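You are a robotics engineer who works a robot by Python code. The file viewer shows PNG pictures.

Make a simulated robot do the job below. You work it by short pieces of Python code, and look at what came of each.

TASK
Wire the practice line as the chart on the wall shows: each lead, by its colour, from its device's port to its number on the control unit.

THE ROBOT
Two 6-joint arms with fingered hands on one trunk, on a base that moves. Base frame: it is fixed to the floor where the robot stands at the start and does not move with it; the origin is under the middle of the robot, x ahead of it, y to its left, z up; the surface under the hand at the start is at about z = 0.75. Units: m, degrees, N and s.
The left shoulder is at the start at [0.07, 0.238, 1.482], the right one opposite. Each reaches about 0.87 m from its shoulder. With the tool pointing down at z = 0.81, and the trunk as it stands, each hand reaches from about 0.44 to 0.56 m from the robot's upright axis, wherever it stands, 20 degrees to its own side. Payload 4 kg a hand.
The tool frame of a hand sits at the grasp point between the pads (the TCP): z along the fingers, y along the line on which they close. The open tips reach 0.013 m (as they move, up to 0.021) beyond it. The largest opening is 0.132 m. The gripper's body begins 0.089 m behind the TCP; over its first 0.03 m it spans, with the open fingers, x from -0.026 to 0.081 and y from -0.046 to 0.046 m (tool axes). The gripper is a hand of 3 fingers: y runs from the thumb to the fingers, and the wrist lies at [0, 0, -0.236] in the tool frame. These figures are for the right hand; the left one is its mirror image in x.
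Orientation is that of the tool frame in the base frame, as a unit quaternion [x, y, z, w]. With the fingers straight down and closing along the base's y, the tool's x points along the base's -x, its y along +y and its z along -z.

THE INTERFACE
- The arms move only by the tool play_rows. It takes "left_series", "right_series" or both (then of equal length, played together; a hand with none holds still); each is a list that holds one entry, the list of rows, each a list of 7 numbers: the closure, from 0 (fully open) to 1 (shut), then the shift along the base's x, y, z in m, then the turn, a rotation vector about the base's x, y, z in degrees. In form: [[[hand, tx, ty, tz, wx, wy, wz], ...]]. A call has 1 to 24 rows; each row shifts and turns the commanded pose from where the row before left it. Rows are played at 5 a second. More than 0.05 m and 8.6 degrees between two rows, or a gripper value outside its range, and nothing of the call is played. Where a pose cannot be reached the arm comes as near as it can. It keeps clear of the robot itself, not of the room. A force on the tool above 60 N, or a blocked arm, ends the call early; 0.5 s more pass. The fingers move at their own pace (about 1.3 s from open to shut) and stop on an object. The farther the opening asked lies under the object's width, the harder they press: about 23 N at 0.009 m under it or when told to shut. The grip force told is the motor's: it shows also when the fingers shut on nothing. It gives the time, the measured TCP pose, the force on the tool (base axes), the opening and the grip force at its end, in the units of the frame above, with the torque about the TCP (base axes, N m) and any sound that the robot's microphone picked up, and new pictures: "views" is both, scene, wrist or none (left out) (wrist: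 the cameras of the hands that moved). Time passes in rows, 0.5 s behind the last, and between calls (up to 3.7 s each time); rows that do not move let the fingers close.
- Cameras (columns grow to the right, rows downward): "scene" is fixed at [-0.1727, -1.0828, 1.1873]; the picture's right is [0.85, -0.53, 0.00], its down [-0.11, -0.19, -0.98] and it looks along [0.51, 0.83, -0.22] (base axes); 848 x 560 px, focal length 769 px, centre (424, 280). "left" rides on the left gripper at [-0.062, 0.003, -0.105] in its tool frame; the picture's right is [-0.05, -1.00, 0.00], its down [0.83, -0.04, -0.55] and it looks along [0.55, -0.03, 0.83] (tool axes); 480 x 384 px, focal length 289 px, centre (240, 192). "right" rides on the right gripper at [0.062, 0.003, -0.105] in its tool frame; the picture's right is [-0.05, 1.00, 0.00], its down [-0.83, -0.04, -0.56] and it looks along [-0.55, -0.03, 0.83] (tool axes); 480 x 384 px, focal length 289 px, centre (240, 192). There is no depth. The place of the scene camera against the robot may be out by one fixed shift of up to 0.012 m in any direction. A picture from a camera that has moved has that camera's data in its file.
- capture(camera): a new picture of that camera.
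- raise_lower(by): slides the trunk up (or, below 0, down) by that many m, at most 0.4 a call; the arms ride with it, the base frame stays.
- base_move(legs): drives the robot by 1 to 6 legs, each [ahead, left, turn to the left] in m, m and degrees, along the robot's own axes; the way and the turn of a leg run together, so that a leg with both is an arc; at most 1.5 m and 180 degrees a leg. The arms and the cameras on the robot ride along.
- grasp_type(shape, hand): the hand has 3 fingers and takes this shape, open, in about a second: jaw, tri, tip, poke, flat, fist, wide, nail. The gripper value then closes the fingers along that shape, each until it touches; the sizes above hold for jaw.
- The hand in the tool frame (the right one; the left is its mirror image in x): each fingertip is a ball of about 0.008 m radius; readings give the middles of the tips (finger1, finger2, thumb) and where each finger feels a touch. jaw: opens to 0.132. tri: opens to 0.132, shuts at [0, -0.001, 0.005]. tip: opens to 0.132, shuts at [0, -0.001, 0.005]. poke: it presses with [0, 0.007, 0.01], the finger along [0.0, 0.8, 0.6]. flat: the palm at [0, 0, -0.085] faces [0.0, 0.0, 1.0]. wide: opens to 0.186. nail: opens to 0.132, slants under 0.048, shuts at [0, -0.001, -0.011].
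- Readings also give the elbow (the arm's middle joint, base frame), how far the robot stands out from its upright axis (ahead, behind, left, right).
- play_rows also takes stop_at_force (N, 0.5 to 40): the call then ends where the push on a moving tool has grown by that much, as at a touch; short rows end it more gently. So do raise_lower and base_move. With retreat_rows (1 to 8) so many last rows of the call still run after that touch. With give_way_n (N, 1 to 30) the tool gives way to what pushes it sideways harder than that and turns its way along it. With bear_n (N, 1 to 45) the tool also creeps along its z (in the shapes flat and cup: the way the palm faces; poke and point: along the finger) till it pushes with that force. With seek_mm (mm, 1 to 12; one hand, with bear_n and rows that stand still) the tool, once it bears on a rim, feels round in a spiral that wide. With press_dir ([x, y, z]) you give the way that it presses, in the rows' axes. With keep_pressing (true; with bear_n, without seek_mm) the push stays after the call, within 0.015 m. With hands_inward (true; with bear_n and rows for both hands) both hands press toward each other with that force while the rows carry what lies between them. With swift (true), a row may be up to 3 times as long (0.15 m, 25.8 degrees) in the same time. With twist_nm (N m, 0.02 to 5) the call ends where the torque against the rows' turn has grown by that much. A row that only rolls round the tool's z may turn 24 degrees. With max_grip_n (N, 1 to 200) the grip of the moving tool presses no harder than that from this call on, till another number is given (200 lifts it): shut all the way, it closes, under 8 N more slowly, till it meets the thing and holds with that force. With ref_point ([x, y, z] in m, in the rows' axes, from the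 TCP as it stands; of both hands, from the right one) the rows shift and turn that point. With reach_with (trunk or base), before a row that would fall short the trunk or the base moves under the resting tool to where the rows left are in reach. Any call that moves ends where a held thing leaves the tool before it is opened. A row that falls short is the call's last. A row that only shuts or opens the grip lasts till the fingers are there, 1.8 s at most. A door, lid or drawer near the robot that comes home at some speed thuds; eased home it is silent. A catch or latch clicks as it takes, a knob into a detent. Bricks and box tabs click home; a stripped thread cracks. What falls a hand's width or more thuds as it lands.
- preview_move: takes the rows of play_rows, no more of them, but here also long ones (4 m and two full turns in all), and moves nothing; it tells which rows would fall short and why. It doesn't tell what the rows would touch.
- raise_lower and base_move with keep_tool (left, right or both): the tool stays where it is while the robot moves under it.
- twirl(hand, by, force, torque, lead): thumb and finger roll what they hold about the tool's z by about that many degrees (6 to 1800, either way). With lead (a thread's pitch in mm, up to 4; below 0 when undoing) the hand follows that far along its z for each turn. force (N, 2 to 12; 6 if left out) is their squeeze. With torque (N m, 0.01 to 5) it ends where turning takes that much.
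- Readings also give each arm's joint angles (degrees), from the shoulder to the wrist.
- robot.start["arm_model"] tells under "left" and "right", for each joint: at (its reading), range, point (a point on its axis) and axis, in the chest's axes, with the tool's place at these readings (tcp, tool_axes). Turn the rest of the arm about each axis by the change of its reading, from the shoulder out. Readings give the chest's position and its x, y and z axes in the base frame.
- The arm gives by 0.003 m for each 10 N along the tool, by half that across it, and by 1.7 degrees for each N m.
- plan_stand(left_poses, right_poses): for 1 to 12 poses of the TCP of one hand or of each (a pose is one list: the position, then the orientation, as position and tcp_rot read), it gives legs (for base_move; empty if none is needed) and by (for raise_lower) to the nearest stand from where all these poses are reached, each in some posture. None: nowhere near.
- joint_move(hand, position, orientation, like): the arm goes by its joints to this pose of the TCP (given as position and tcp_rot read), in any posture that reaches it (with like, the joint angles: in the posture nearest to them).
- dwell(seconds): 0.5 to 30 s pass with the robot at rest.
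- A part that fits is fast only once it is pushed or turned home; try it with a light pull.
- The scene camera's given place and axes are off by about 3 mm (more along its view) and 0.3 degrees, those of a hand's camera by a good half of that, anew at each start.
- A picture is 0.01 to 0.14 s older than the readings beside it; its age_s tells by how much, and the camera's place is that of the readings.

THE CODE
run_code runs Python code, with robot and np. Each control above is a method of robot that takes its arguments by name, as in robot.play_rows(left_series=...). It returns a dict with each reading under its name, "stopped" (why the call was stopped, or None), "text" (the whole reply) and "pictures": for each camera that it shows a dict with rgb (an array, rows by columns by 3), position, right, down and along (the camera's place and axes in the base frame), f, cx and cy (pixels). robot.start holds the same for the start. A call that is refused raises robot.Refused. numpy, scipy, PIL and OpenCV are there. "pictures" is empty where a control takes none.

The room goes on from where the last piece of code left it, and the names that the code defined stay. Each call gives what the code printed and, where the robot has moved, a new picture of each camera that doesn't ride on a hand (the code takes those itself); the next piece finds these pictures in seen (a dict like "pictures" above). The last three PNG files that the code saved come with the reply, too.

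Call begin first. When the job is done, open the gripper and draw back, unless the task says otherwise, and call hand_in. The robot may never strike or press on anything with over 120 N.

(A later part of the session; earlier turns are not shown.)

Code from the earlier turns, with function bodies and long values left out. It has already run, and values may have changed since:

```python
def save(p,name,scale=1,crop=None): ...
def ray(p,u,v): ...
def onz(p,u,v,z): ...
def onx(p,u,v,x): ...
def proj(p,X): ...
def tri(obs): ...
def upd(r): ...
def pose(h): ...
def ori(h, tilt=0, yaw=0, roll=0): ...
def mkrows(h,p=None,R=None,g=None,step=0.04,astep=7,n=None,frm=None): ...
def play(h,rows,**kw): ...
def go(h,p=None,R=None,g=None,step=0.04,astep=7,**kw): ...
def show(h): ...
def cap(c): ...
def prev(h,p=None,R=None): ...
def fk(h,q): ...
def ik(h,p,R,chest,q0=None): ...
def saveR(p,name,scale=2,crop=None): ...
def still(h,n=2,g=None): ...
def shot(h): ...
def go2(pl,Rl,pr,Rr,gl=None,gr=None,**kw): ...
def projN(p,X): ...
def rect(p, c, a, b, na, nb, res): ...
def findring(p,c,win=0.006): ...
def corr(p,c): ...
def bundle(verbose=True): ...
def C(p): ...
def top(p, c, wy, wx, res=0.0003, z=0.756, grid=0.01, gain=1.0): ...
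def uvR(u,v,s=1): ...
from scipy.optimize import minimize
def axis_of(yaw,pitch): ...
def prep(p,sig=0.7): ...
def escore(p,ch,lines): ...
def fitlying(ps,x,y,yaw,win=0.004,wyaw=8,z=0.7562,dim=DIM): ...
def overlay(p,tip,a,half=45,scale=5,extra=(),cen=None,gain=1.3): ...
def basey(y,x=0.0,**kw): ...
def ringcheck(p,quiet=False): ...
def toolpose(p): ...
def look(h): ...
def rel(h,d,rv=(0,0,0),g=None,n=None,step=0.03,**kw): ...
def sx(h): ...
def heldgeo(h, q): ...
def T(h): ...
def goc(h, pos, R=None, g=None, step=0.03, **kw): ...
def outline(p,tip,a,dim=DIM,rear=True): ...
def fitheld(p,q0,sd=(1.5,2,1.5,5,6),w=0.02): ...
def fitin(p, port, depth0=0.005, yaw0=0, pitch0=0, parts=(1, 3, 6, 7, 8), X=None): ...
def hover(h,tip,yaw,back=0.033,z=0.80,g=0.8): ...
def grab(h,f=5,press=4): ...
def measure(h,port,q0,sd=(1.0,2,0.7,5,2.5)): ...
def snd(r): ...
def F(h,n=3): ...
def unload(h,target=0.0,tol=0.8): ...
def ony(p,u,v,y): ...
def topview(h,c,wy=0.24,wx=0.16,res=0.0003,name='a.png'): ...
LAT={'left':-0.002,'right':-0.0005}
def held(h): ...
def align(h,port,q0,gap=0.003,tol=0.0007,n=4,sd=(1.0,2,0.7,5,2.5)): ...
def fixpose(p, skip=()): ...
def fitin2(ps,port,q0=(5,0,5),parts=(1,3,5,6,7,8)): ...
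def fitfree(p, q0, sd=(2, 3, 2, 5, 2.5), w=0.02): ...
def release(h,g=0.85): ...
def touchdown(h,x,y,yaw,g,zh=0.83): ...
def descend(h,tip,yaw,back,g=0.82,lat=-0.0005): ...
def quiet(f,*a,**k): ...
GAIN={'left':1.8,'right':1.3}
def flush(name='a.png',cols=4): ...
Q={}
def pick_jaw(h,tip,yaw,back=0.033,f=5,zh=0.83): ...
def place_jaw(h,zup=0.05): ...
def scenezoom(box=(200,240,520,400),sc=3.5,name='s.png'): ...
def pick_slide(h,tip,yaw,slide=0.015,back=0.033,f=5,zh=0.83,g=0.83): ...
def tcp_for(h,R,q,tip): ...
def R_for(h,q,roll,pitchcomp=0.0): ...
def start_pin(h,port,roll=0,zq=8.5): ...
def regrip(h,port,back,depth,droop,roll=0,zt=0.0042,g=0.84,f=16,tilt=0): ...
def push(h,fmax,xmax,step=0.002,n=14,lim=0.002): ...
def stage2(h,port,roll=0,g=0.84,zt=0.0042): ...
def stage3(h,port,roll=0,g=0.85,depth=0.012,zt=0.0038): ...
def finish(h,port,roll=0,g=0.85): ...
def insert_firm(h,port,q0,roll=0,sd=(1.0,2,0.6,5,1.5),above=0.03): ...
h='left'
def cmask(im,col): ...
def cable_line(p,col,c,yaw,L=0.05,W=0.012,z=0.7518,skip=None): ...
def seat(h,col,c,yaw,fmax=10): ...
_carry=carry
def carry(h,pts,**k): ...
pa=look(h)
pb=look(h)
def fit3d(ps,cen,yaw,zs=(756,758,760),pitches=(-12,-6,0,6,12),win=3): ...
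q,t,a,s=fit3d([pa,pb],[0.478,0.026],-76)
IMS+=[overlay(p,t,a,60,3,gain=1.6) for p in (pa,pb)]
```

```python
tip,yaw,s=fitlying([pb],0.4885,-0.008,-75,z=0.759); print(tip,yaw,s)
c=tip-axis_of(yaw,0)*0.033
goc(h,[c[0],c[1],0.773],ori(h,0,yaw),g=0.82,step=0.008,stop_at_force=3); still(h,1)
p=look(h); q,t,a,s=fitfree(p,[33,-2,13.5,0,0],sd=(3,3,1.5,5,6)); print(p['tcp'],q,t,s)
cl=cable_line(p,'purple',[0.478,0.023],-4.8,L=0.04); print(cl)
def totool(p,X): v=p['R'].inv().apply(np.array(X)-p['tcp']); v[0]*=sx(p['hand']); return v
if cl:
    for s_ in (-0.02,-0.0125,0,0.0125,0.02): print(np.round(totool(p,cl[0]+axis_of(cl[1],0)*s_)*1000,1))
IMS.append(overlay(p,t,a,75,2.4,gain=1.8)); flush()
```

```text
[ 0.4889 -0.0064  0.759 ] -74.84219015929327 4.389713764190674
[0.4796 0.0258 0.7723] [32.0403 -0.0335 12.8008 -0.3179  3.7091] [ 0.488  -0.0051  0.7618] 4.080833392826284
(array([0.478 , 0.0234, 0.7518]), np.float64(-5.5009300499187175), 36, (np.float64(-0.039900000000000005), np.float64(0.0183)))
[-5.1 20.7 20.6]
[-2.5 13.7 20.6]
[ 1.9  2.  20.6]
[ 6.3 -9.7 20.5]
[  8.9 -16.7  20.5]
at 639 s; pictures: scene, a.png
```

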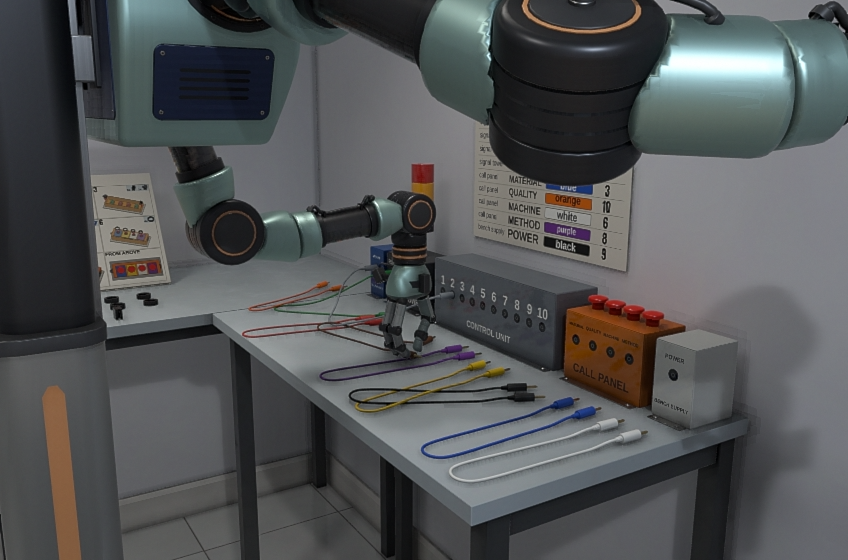

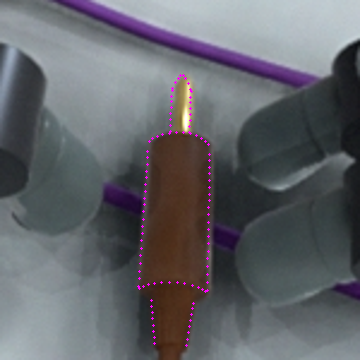

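```python
rel(h,p['R'].apply([-0.0003,0.002,0])+[0,0,-0.004],n=2); quiet(rel,h,[0,0,-0.010],n=12,stop_at_force=2.0); print(T(h))
play(h,[[1,0,0,0,0,0,0]]*3,max_grip_n=14); print(T(h))
rel(h,[0,0,0.012],n=3); still(h,2); print(T(h))
p=look(h); q,t,a,s=fitheld(p,[33,-2,5,0,3],sd=(2,2,1,5,4)); Q[h]=q; print(q,s); IMS.append(overlay(p,t,a,60,3,gain=1.8)); flush()
```

```text
t=642.2 p=[0.4771 0.0247 0.7659] F=[-0.3, -0.4, 0.7] w=0.0231 gf=0.1 tips=[[20.4, 6.2], [19.9, 5.9], [-20.6, 4.0]] touch=None
t=643.8 p=[0.4774 0.0251 0.766 ] F=[-0.15, -0.12, 0.69] w=0.005 gf=14.1 tips=[[11.2, 6.1], [11.1, 6.2], [-12.6, 4.4]] touch=[[-11.8, 5.7, 6.3], [11.4, 5.5, 6.0], [-0.7, -7.8, 4.7]]
t=645.4 p=[0.4785 0.0255 0.7753] F=[0.02, -0.17, -0.06] w=0.005 gf=14.1 tips=[[11.2, 6.1], [11.1, 6.2], [-12.6, 4.4]] touch=[[-11.6, 5.0, 4.9], [11.9, 4.7, 5.4], [-0.5, -6.9, 4.7]]
[32.2811 -2.1464  5.0738  0.2361  4.5638] 4.741081127822219
at 645 s; pictures: scene, a.png
```

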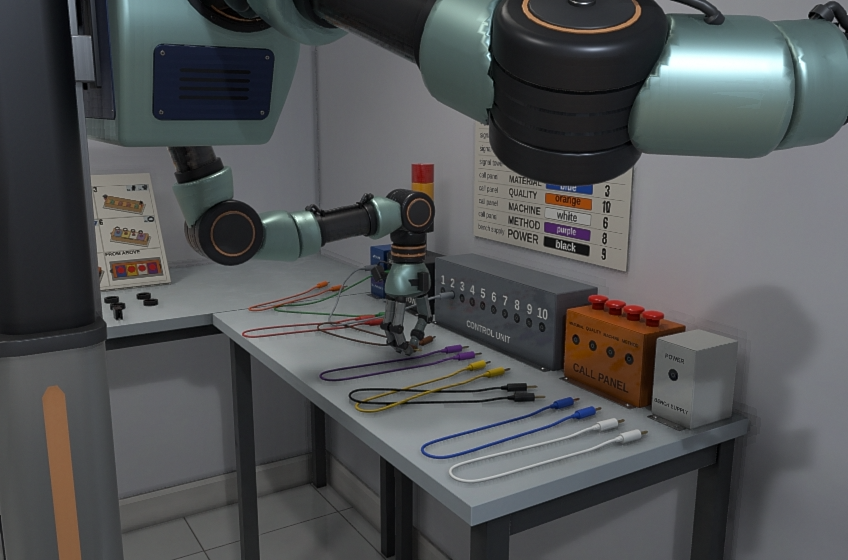

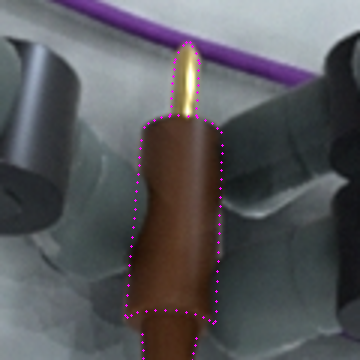

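```python
carry(h,[(0.485,0.03,0.83,-60),(0.55,0.04,0.85,-25),(0.605,0.043,0.85,0)],shots=True,box=(260,260,500,390)); print(T(h))
p=look(h); saveR(p,'l.png',1.6)
```

```text
t=650.8 p=[0.6049 0.0434 0.8503] F=[-0.3, -0.3, -0.1] w=0.005 gf=14.2 tips=[[11.2, 6.1], [11.1, 6.2], [-12.6, 4.4]] touch=[[-11.8, 5.1, 5.4], [12.1, 5.4, 6.3], [0.3, -7.1, 4.5]]
at 651 s; pictures: scene, s.png, l.png
```

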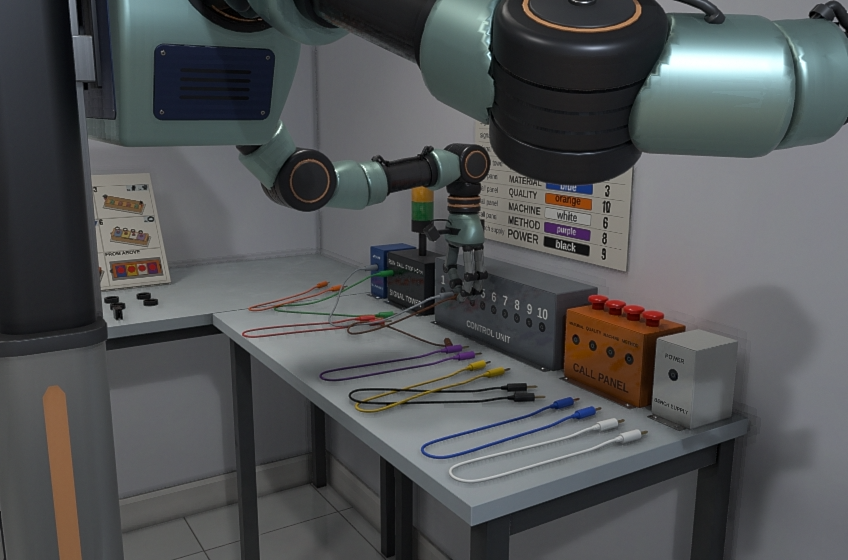

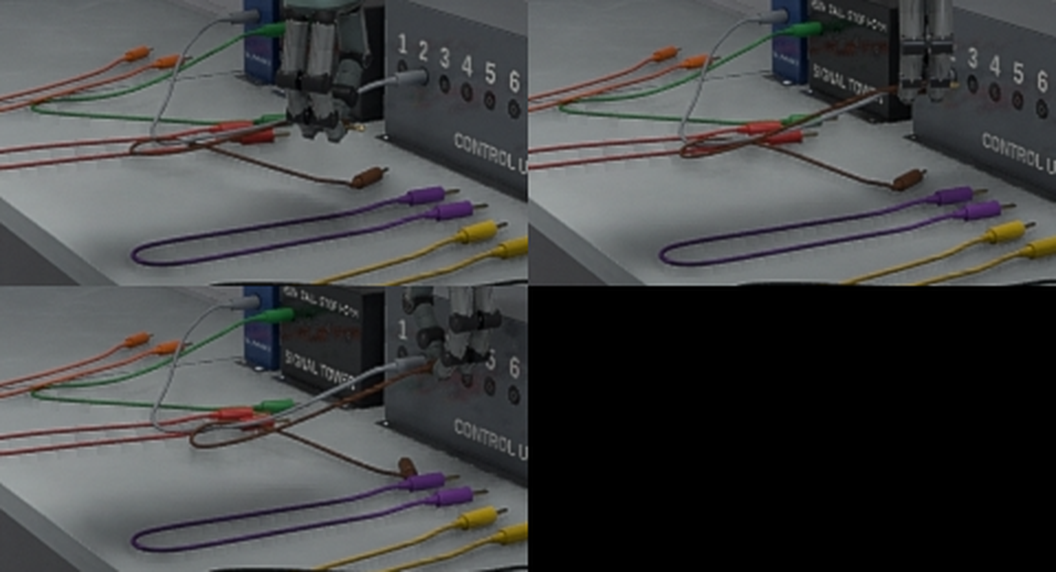

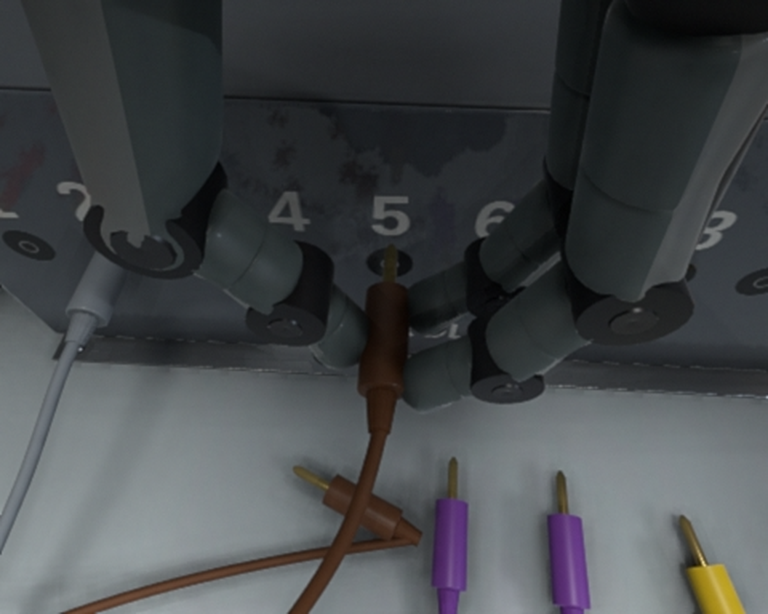

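```python
carry(h,[(0.59,0.06,0.87,0),(0.58,0.15,0.875,0),(0.59,0.222,0.86,-5),(0.602,0.222,0.79,-10)],shots=True,box=(260,260,500,390)); print(T(h))
place_jaw(h); play(h,[[0.2,0,0,0.02,0,0,0]]*2)
goc(h,[0.52,0.14,0.87],ori(h,-10,0),g=0.1); still(h,1)
p=look(h); save(top(p,[0.54,0.14],0.34,0.22,0.0003,z=0.756,grid=0.02,gain=1.5),'a.png')
```

```text
t=660.2 p=[0.6012 0.2251 0.79  ] F=[0.6, 0.2, 0.1] w=0.005 gf=13.8 tips=[[11.2, 6.1], [11.1, 6.2], [-12.6, 4.4]] touch=[[-13.1, 4.6, 4.9], [13.0, 5.4, 4.8], [0.2, -6.6, 5.4]]
at 671 s; pictures: scene, s.png, a.png
```

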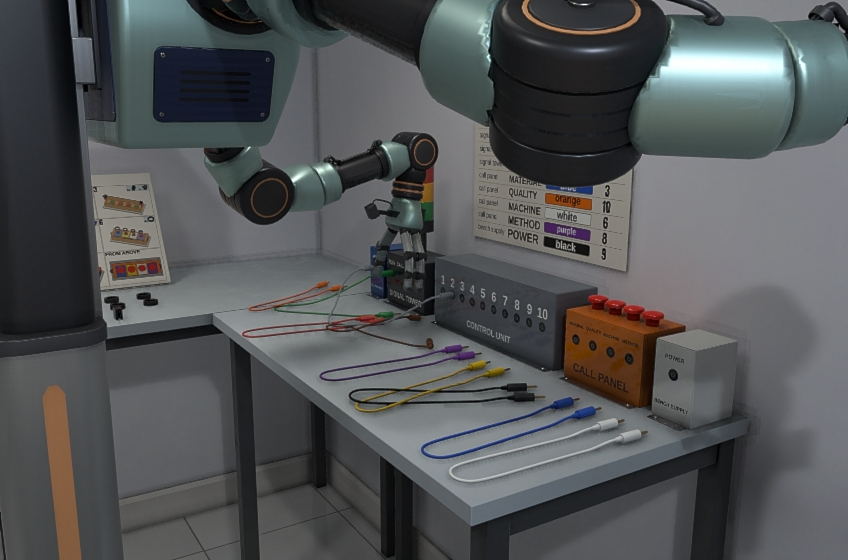

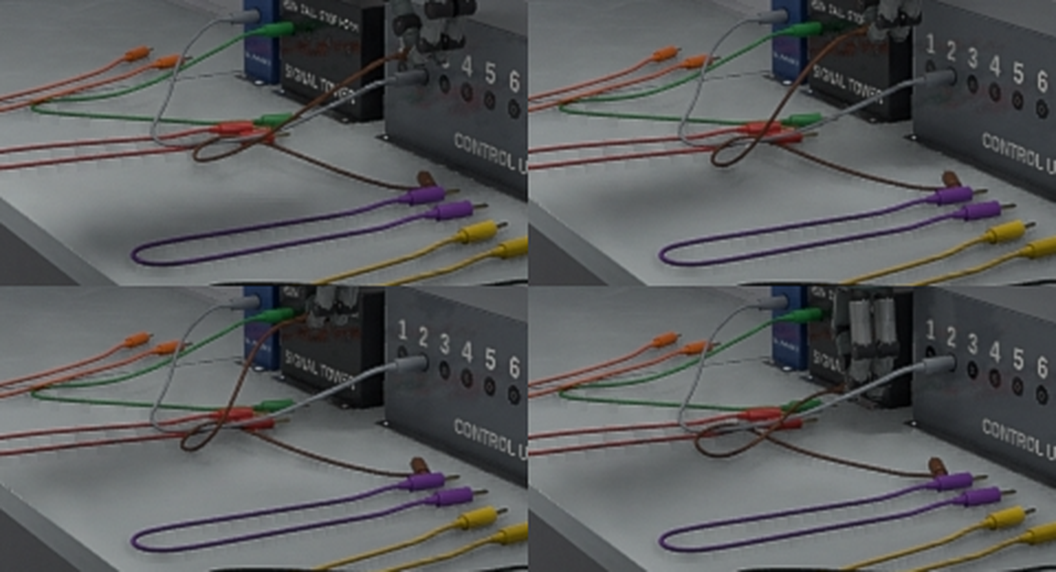

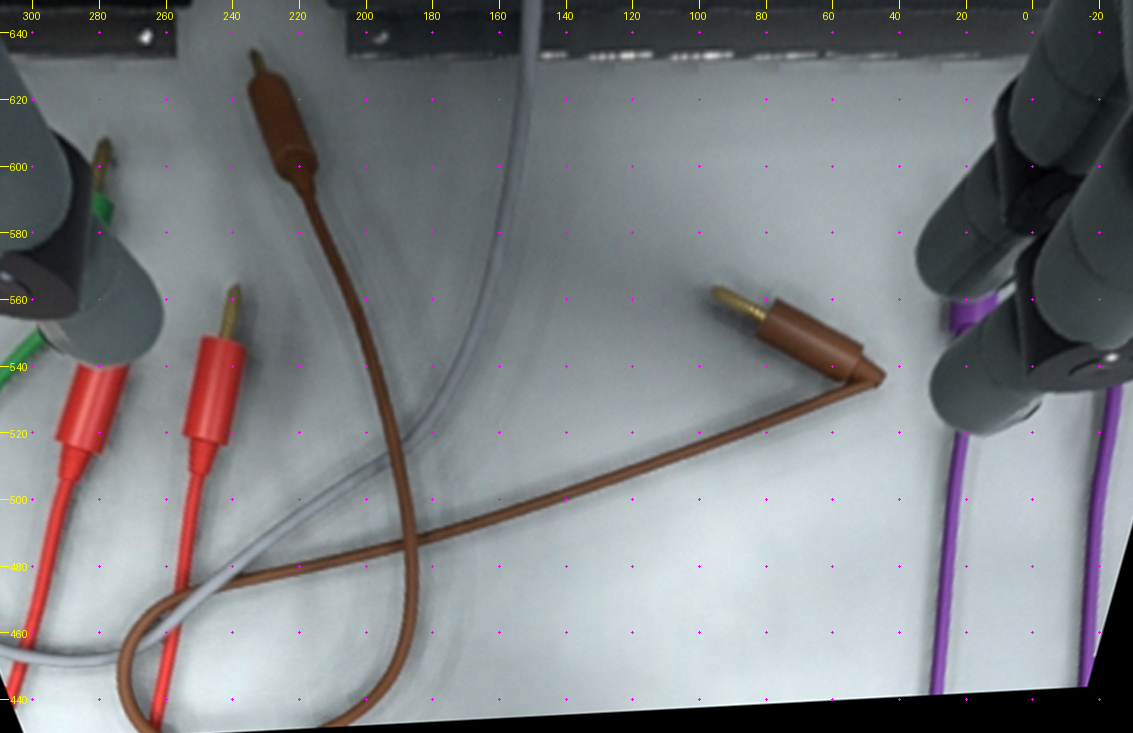

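```python
p,tip,yaw=hover(h,[0.564,0.096,0.756],62,back=0.021,z=0.83,g=0.8)
descend(h,tip,yaw,0.021,g=0.83,lat=LAT[h]); print(T(h))
play(h,[[1,0,0,0,0,0,0]]*3,max_grip_n=4); print(T(h))
rel(h,[0,0,0.0008],n=1)
for P in [(0.553,0.080,35),(0.552,0.073,5),(0.548,0.066,-15)]:
    p=look(h); r=goc(h,[P[0],P[1],0.7655],ori(h,0,P[2]),step=0.004); print(T(h))
    if r['stopped']: break
IMS.append(np.clip(look(h)['rgb'][::-1,::-1][100:300,140:340]*1.8,0,255).astype(np.uint8))
play(h,[[0.82,0,0,0,0,0,0]]*2); rel(h,[0,0,0.05],n=4); flush('b.png')
p=topview(h,[0.55,0.07],0.16,0.12,0.00025)
```

```text
hover fit [0.5628 0.0958 0.7562] 61.3 4.79
fit [0.5622 0.096  0.7562] 61.4 4.42 corr [-1.4  1.3]
t=679.7 p=[0.5537 0.0753 0.7637] F=[-0.4, 0.3, 0.3] w=0.0224 gf=0.0 tips=[[18.9, 4.3], [19.5, 5.9], [-21.1, 4.3]] touch=None
t=681.4 p=[0.5538 0.0762 0.7647] F=[0.14, 0.05, 1.03] w=0.006 gf=3.9 tips=[[12.6, 7.2], [11.4, 4.0], [-11.1, 4.3]] touch=[[-10.8, 8.3, 9.6], [11.7, 5.2, 8.3], [-0.7, -4.0, 7.1]]
t=683.4 p=[0.551  0.08   0.7655] F=[-0.5, 0.6, 1.8] w=0.0037 gf=4.2 tips=[[12.6, 5.8], [11.2, 5.0], [-11.0, 4.7]] touch=[[-11.8, 6.0, 6.8], [12.4, 5.7, 8.6], [-0.6, -4.3, 5.6]]
t=685.3 p=[0.5523 0.0728 0.7657] F=[0.7, 1.2, 3.6] w=0.0039 gf=3.7 tips=[[12.6, 5.8], [9.4, 4.8], [-11.0, 4.7]] touch=[[-10.6, 6.8, 8.3], [12.0, 5.5, 9.1], [-0.2, -4.2, 5.6]]
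t=686.8 p=[0.5479 0.0663 0.7657] F=[0.3, 2.0, 4.2] w=0.0039 gf=3.8 tips=[[12.6, 5.8], [9.4, 4.8], [-11.0, 4.7]] touch=[[-10.8, 5.3, 7.9], [12.0, 4.6, 7.7], [-0.8, -4.7, 5.8]]
at 690 s; pictures: scene, b.png, a.png
```

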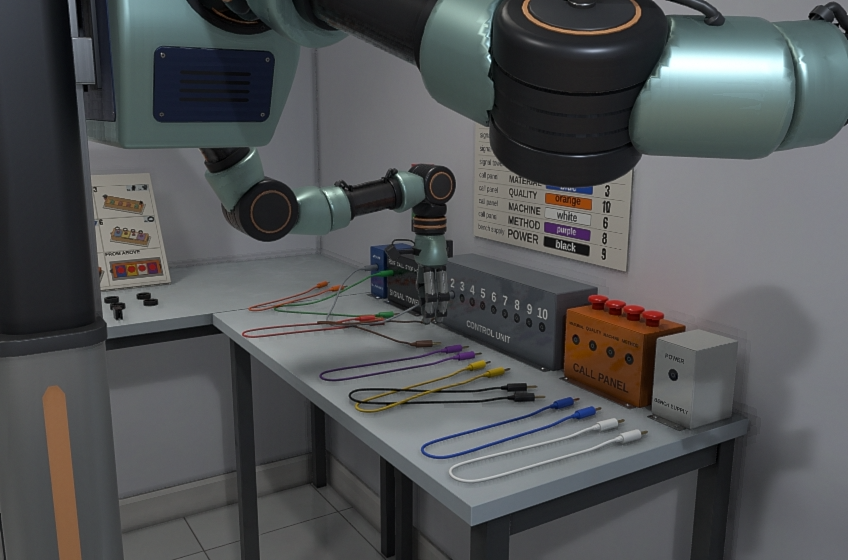

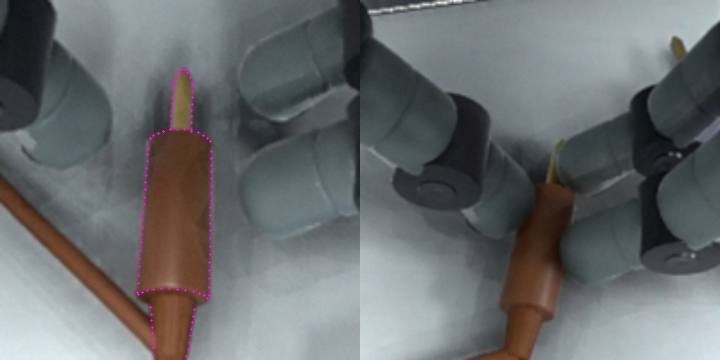

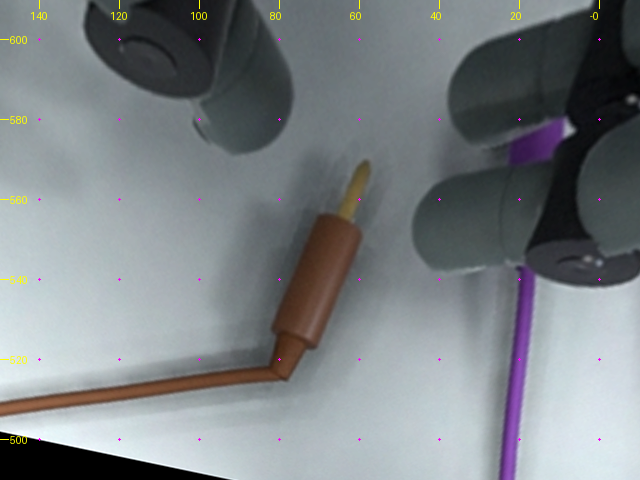

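```python
import inspect
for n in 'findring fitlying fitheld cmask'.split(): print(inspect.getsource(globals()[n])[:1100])
h='left'
goc(h,[0.52,0.05,0.86],ori(h,0,-5)); still(h,1)
p=topview(h,(0.53,0.05),0.30,0.24,0.0004); saveR(p,'b.png',2); scenezoom((170,230,560,420),3)
```

```text
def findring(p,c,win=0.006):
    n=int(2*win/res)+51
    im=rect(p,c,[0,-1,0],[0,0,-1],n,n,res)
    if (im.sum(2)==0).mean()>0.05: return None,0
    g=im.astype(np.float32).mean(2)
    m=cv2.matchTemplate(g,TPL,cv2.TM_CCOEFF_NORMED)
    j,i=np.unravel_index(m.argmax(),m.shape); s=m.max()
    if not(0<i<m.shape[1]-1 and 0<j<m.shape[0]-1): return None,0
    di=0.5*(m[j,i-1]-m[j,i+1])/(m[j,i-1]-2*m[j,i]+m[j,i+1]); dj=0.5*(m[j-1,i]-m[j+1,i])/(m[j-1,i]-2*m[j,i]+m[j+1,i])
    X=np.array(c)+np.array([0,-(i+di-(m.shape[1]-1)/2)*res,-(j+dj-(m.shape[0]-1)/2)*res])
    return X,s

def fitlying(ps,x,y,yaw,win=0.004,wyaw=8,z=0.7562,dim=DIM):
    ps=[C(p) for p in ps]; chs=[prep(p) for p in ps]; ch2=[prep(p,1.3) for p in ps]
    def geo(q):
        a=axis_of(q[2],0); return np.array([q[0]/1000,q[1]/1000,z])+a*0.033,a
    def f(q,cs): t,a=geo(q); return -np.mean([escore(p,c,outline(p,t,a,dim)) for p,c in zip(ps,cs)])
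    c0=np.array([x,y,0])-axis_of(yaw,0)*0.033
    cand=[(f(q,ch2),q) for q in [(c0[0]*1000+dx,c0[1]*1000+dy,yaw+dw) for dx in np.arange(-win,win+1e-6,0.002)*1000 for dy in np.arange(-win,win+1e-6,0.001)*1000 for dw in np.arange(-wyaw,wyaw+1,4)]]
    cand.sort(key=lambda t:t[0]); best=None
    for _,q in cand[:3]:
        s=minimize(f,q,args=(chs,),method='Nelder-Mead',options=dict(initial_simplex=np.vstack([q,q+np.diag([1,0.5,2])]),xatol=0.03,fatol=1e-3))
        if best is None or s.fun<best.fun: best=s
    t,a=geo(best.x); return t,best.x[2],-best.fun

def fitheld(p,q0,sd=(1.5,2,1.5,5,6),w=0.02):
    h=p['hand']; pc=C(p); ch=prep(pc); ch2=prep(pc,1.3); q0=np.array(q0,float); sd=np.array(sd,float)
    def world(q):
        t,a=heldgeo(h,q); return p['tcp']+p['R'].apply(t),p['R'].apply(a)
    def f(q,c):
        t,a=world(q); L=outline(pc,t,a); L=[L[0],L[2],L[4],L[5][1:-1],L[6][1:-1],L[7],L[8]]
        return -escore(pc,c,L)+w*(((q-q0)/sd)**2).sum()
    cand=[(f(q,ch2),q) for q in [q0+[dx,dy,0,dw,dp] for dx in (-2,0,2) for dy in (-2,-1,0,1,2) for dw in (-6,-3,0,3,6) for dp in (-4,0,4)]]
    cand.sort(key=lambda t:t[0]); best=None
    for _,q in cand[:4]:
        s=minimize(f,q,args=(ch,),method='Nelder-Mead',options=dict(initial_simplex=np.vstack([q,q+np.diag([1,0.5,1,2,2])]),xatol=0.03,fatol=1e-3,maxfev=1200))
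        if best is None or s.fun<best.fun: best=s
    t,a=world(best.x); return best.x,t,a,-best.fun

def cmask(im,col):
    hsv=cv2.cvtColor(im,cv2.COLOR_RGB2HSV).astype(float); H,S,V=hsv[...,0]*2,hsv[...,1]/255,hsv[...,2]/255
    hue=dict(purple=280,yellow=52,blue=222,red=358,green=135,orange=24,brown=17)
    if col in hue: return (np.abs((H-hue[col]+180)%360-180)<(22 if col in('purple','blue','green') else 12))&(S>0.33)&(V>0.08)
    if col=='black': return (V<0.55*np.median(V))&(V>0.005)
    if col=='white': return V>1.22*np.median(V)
at 691 s; pictures: scene, a.png, b.png, s.png
```

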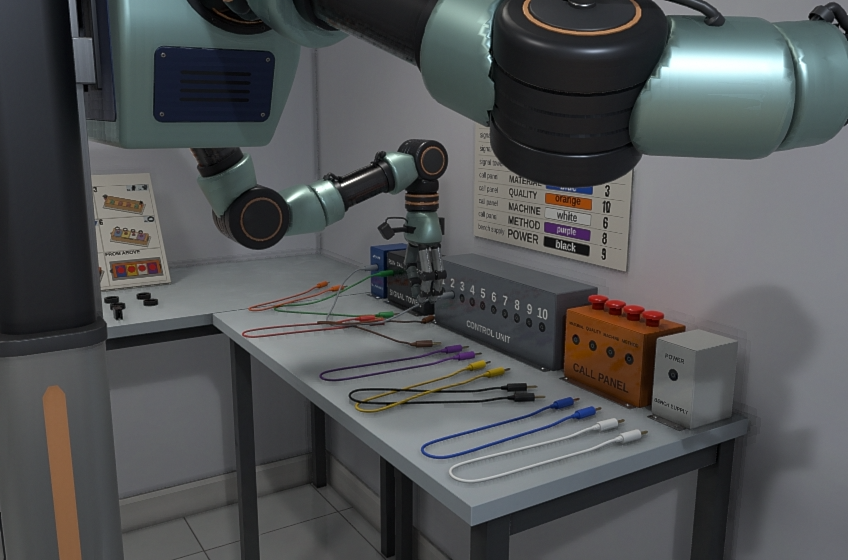

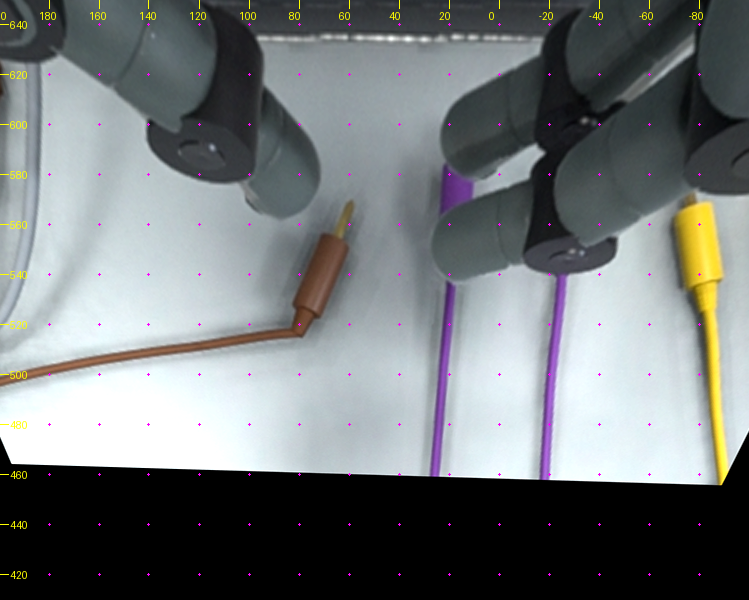

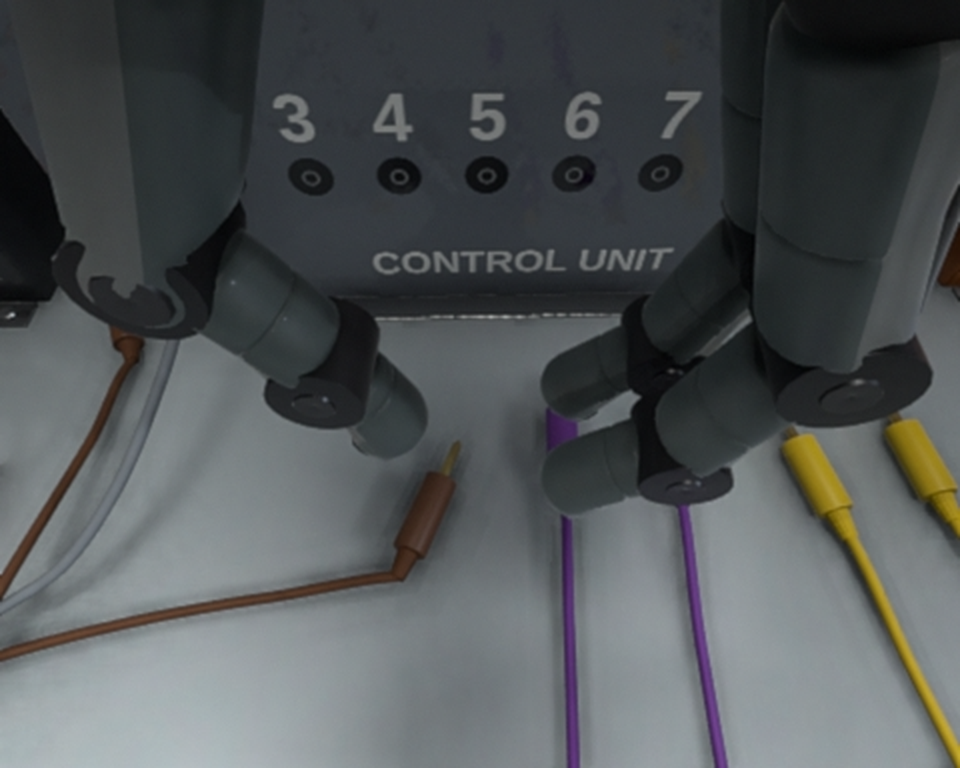

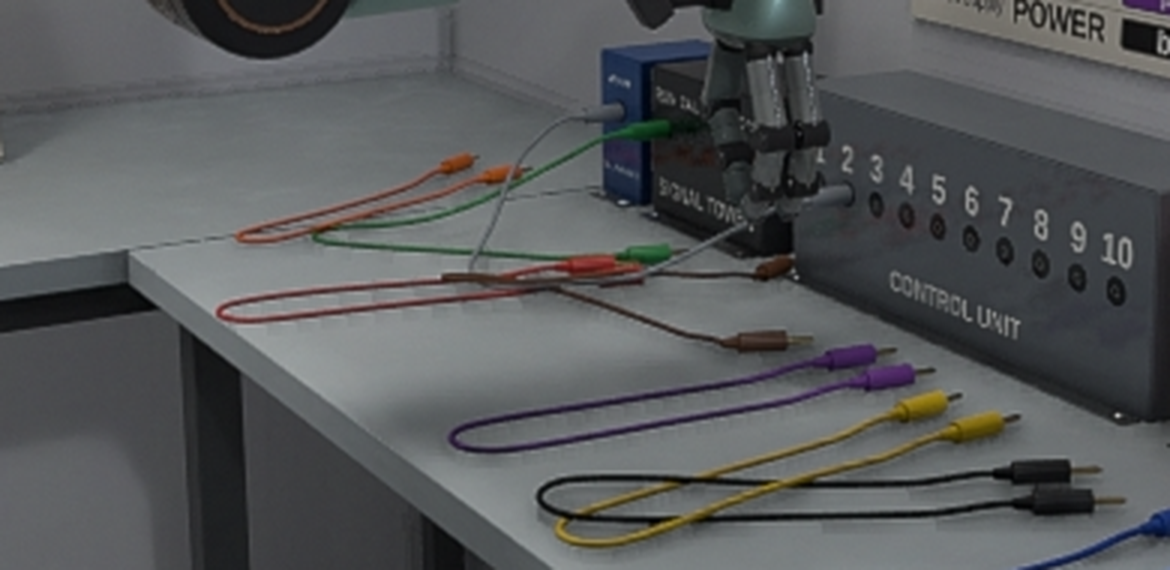

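```python
tip,yaw=pick_jaw(h,(0.569,0.058,0.756),-21,zh=0.81)
if held(h):
    carry(h,[(0.53,0.065,0.778,-35),(0.515,0.058,0.778,-50),(0.505,0.05,0.778,-62)],step=0.006)
    still(h,1); p=look(h); q,t,a,s=fitheld(p,Q[h]); print(np.round(q,1),s,T(h)); saveR(p,'b.png',2)
    print(cable_line(p,'purple',(0.50,0.023),-4.6,L=0.06))
flush()
```

```text
hover fit [0.5701 0.059  0.7562] -22.5 4.54
fit [0.5702 0.0587 0.7562] -22.6 4.3 corr [0.4 2.8]
held True [31.8 -2.1  8.7 -1.9  0.3] 4.42 t=701.4 p=[0.5374 0.0694 0.7743] F=[0.0, -0.12, -0.18] w=0.008 gf=5.1 tips=[[12.4, 4.8], [11.2, 4.9], [-13.0, 3.7]] touch=[[-12.9, 6.1, 6.3], [11.2, 5.0, 5.3], [-0.2, -6.5, 5.8]]
[31.7 -2.   8.4 -1.7  0.1] 4.67696757161173 t=704.5 p=[0.5035 0.0527 0.7784] F=[0.02, 0.28, 0.04] w=0.008 gf=4.7 tips=[[12.4, 4.8], [11.2, 4.9], [-13.0, 3.7]] touch=[[-12.3, 6.4, 6.2], [10.9, 5.0, 6.4], [0.1, -7.4, 6.3]]
(array([0.4999, 0.0212, 0.7518]), np.float64(-6.474836991212053), 78, (np.float64(-0.0599), np.float64(0.043300000000000005)))
at 705 s; pictures: scene, b.png, a.png
```

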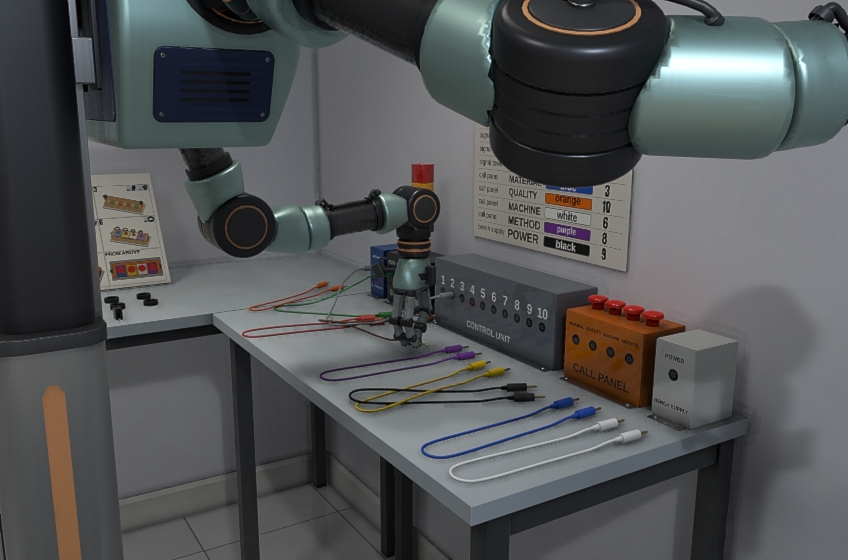

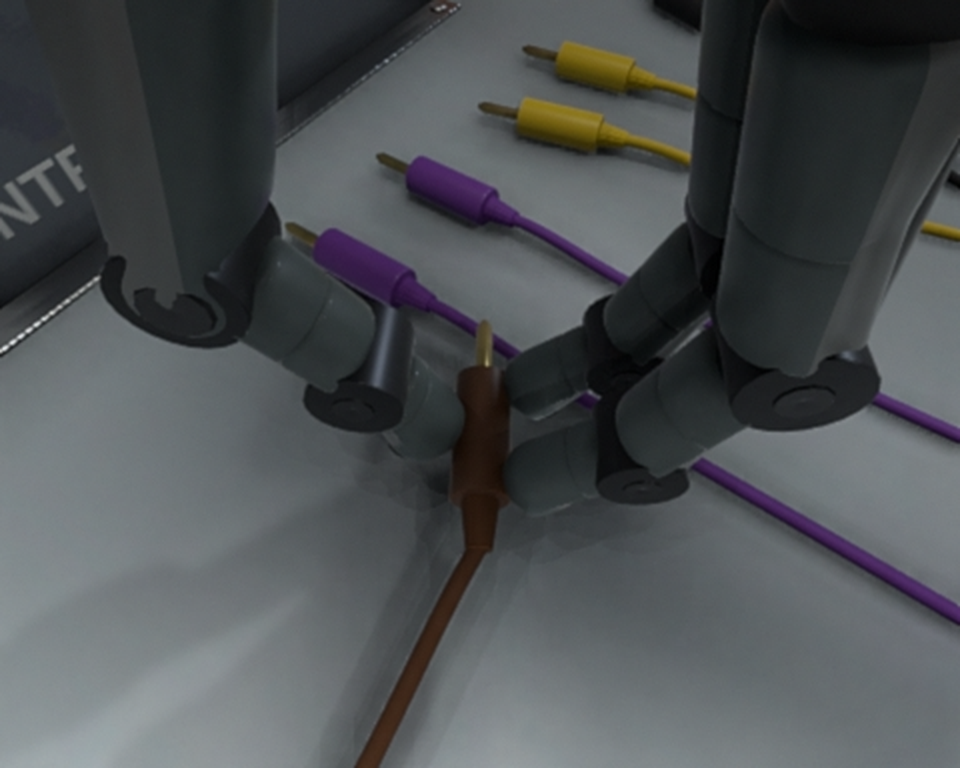

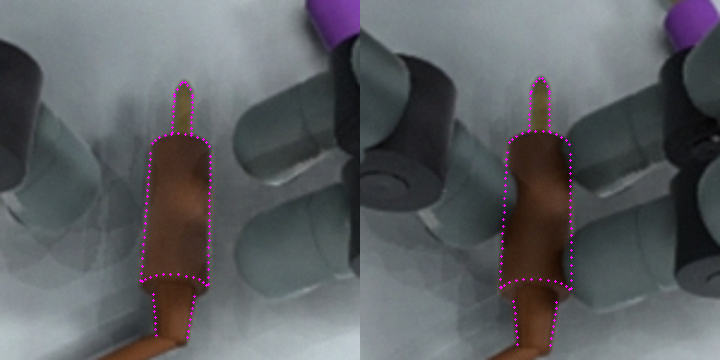

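```python
def over_cord(h,col,c,cyaw,yaw,s=0.005,z=0.777,L=0.06):
    # put the held plug's axis across the cord; s: crossing ahead of the TCP
    c=np.array([c[0],c[1],0.7518])
    for i in range(3):
        R=ori(h,0,yaw); off=R.apply([sx(h)*s,Q[h][1]/1000,0]); P=c-off; P[2]=z
        goc(h,P,R,step=0.006); still(h,1); p=look(h)
        if not held(h): raise RuntimeError('plug lost')
        cl=cable_line(p,col,c,cyaw,L=L)
        X=p['tcp']+p['R'].apply([sx(h)*s,Q[h][1]/1000,0])
        if cl is None: print('cord not seen'); break
        c,cyaw=cl[0],cl[1]; b=axis_of(cyaw+90,0); e=(c-X)@b; print('  cord',c,round(cyaw,1),cl[2:],'err',round(e*1000,1))
        if abs(e)<0.001: break
    return p
def deepen(h,f=14,g=0.87):
    quiet(rel,h,[0,0,0.7705-look(h)['tcp'][2]],step=0.003,stop_at_force=1.5)
    play(h,[[g,0,0,0,0,0,0]]*2)
    quiet(rel,h,[0,0,-0.010],n=10,stop_at_force=2.0); still(h,1)
    p=look(h); q,t,a,s=fitfree(p,[Q[h][0],Q[h][1],6,Q[h][3],3],sd=(3,3,1.5,8,5)); print('  before',np.round(q,1),round(s,2),T(h)); IMS.append(overlay(p,t,a,75,2.4,gain=GAIN[h]))
    return q
def deepgrip(h,q=None,f=14,lift=0.012):
    play(h,[[1,0,0,0,0,0,0]]*3,max_grip_n=f); print('  ',T(h))
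    rel(h,[0,0,lift],n=3); still(h,1); p=look(h)
    q0=[33,LAT[h]*1000,5,0,3] if q is None else [q[0],LAT[h]*1000,5,0,q[4]]
    q,t,a,s=fitheld(p,q0,sd=(2,2,1.2,5,4)); Q[h]=q; print('  deep',held(h),np.round(q,1),round(s,2),T(h)); IMS.append(overlay(p,t,a,75,2.4,gain=GAIN[h]))
    return q
p=over_cord(h,'purple',(0.495,0.0218),-6.5,-74)
saveR(p,'b.png',2)
q=deepen(h); flush()
```

```text
cord [0.4953 0.0245 0.7518] -3.1 (46, (np.float64(-0.0599), np.float64(0.059500000000000004))) err 2.2
  cord [0.4953 0.0236 0.7518] -2.7 (32, (np.float64(-0.0599), np.float64(0.059500000000000004))) err -0.4
  before [32.2 -3.3  5.1  4.4  3.8] 4.23 t=711.7 p=[0.4909 0.0273 0.7643] F=[0.24, 0.28, -0.13] w=0.0163 gf=0.0 tips=[[17.4, 6.4], [15.7, 4.7], [-17.2, 3.9]] touch=None
at 712 s; pictures: scene, b.png, a.png
```

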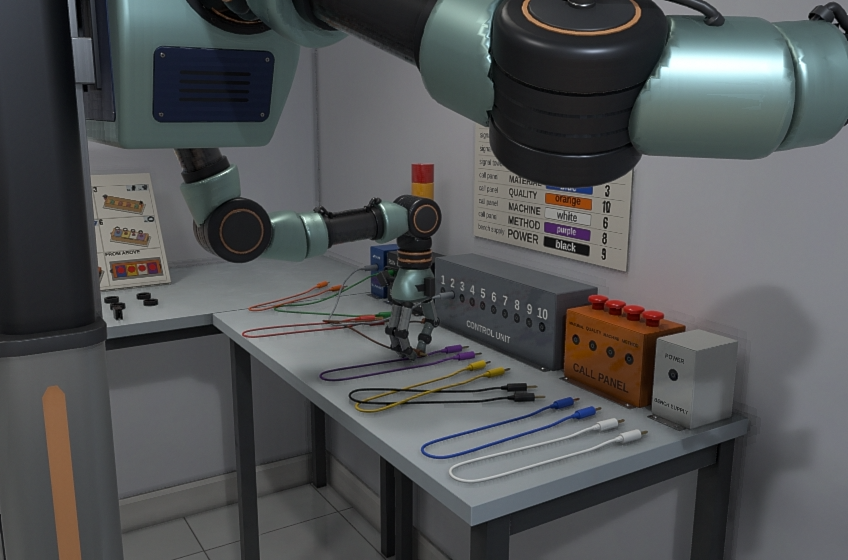

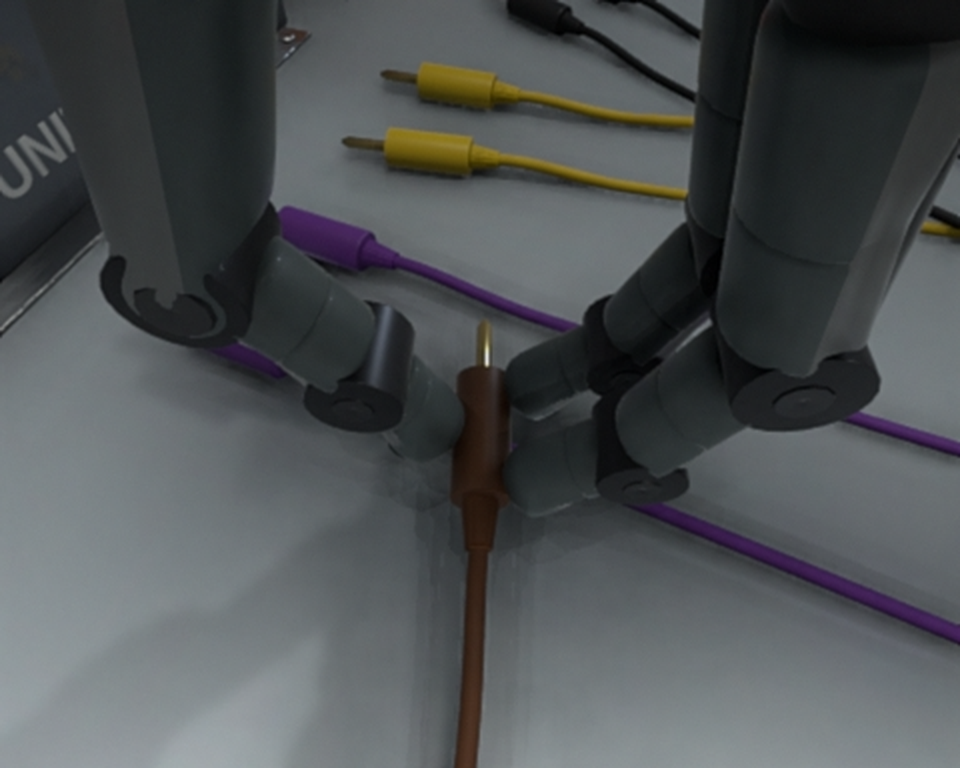

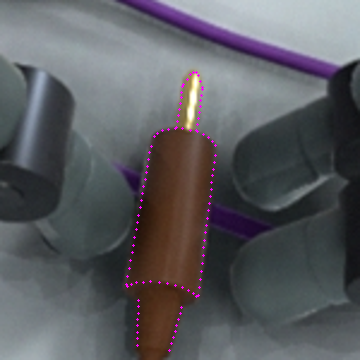

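```python
q=deepgrip(h,q)
p=look(h); saveR(p,'b.png',2)
if held(h) and q[2]<6.5:
    carry(h,[(0.50,0.035,0.80,-55),(0.53,0.045,0.83,-25),(0.57,0.046,0.85,0)],step=0.01)
    still(h,1); p=look(h); q,t,a,s=fitheld(p,Q[h]); print(np.round(q,1),s,T(h)); IMS.append(overlay(p,t,a,75,2.4,gain=GAIN[h]))
flush(); scenezoom((170,230,560,420),3)
```

```text
t=712.9 p=[0.491  0.0273 0.7642] F=[0.13, -0.09, 0.28] w=0.0072 gf=14.0 tips=[[11.2, 4.9], [11.0, 4.9], [-12.8, 3.9]] touch=[[-10.7, 5.0, 5.5], [11.7, 6.3, 5.0], [0.1, -6.9, 3.9]]
  deep True [31.9 -2.   4.6  1.9  8.2] 4.75 t=714.2 p=[0.4909 0.0275 0.7757] F=[0.23, 0.76, -0.63] w=0.0071 gf=14.1 tips=[[11.2, 4.9], [11.0, 4.9], [-12.8, 3.9]] touch=[[-10.7, 5.3, 5.1], [11.9, 6.9, 4.7], [-0.3, -7.0, 4.5]]
[31.7 -2.1  4.4  1.8  7.5] 4.656648550668667 t=718.5 p=[0.5709 0.0474 0.8509] F=[0.36, 0.59, -0.18] w=0.0071 gf=14.1 tips=[[11.2, 4.9], [11.0, 4.9], [-12.8, 3.9]] touch=[[-10.9, 5.5, 5.0], [11.4, 6.0, 5.6], [0.3, -7.5, 4.2]]
at 720 s; pictures: scene, b.png, a.png, s.png
```

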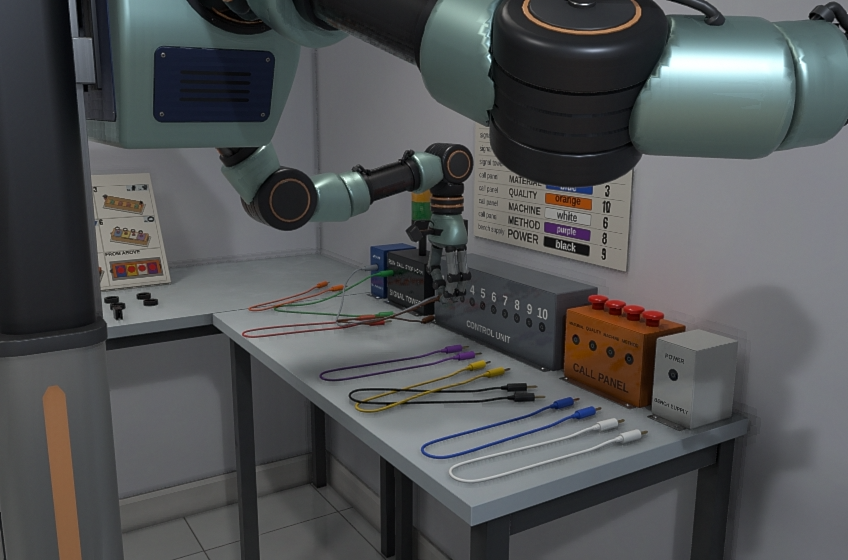

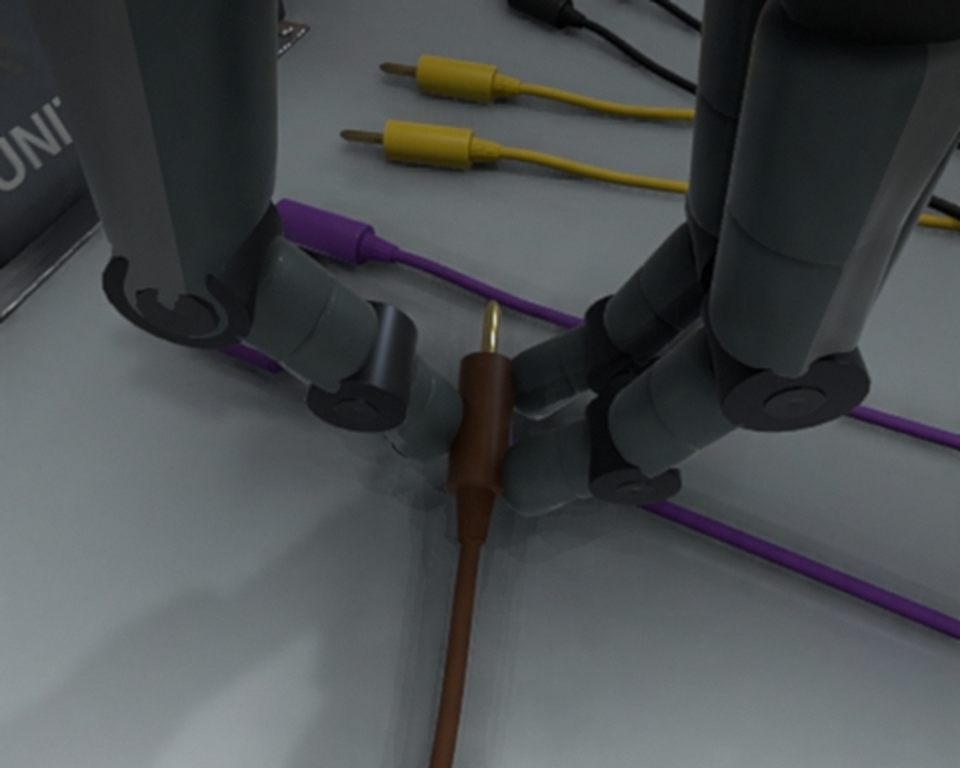

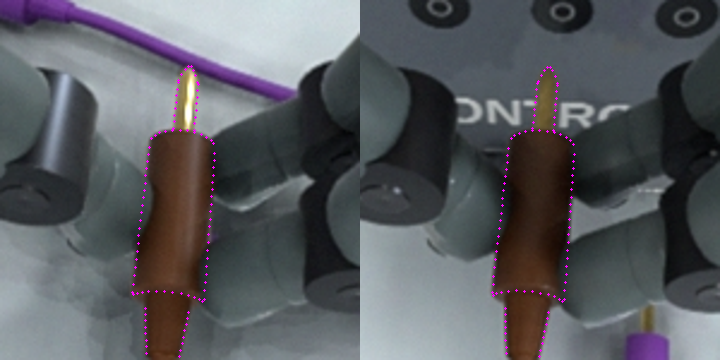

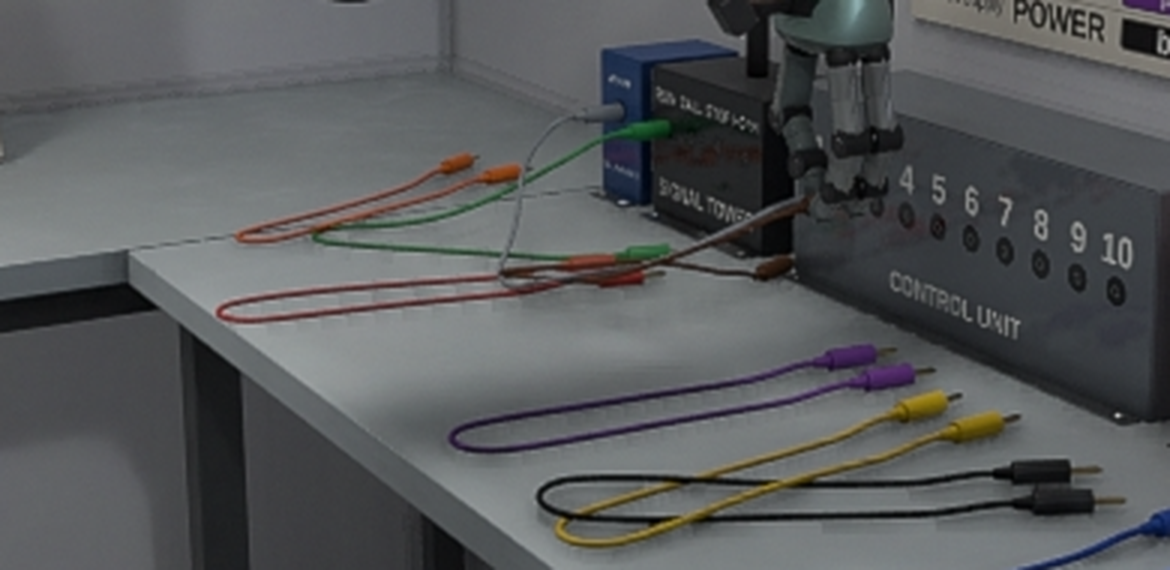

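```python
def oriY(h,yaw,tilt): return ori(h,tilt,yaw,0)
def tilt_on_table(h,tilt,yaw):
    # pivot about the rear fingertip
    p=look(h); piv=p['R'].apply([sx(h)*-0.012,0,0.005])
    rv=(ori(h,tilt,yaw)*p['R'].inv()).as_rotvec(degrees=True)
    rel(h,[0,0,0.001],rv,n=3,ref_point=list(map(float,piv)))
    quiet(rel,h,[0,0,-0.006],n=6,stop_at_force=2.0); still(h,1)
    p=look(h); q,t,a,s=fitfree(p,[32,LAT[h]*1000,6,0,0],sd=(3,3,1.5,8,5)); print('  tilted',np.round(q,1),round(s,2),T(h)); IMS.append(overlay(p,t,a,75,2.4,gain=GAIN[h]))
    return q
carry(h,[(0.53,0.045,0.83,-25),(0.50,0.035,0.80,-55)],step=0.01)
p=over_cord(h,'purple',(0.495,0.0236),-3,-74,s=0.004)
quiet(rel,h,[0,0,-0.016],n=10,stop_at_force=1.5); print(T(h))
play(h,[[0.87,0,0,0,0,0,0]]*2)
q=tilt_on_table(h,8,-74); flush()
```

```text
cord [0.4949 0.0217 0.7518] -3.4 (26, (np.float64(-0.0599), np.float64(-0.0449))) err -2.4
  cord [0.4951 0.0252 0.7518] -3.5 (40, (np.float64(-0.0599), np.float64(0.0589))) err 1.1
  cord [0.4949 0.0212 0.7518] -3.2 (39, (np.float64(-0.0599), np.float64(0.059500000000000004))) err -1.0
t=733.3 p=[0.4909 0.0266 0.764 ] F=[0.2, -0.4, 0.3] w=0.0069 gf=14.3 tips=[[11.2, 4.9], [11.2, 5.3], [-12.8, 3.9]] touch=[[-11.2, 5.3, 4.0], [12.4, 5.7, 5.3], [-0.2, -6.7, 4.2]]
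  tilted [31.6 -3.3  6.   6.  -3.9] 4.41 t=736.8 p=[0.4916 0.027  0.7687] F=[-0.04, 0.35, 0.49] w=0.0153 gf=0.0 tips=[[16.5, 5.9], [15.8, 5.5], [-18.3, 4.7]] touch=None
at 737 s; pictures: scene, a.png
```

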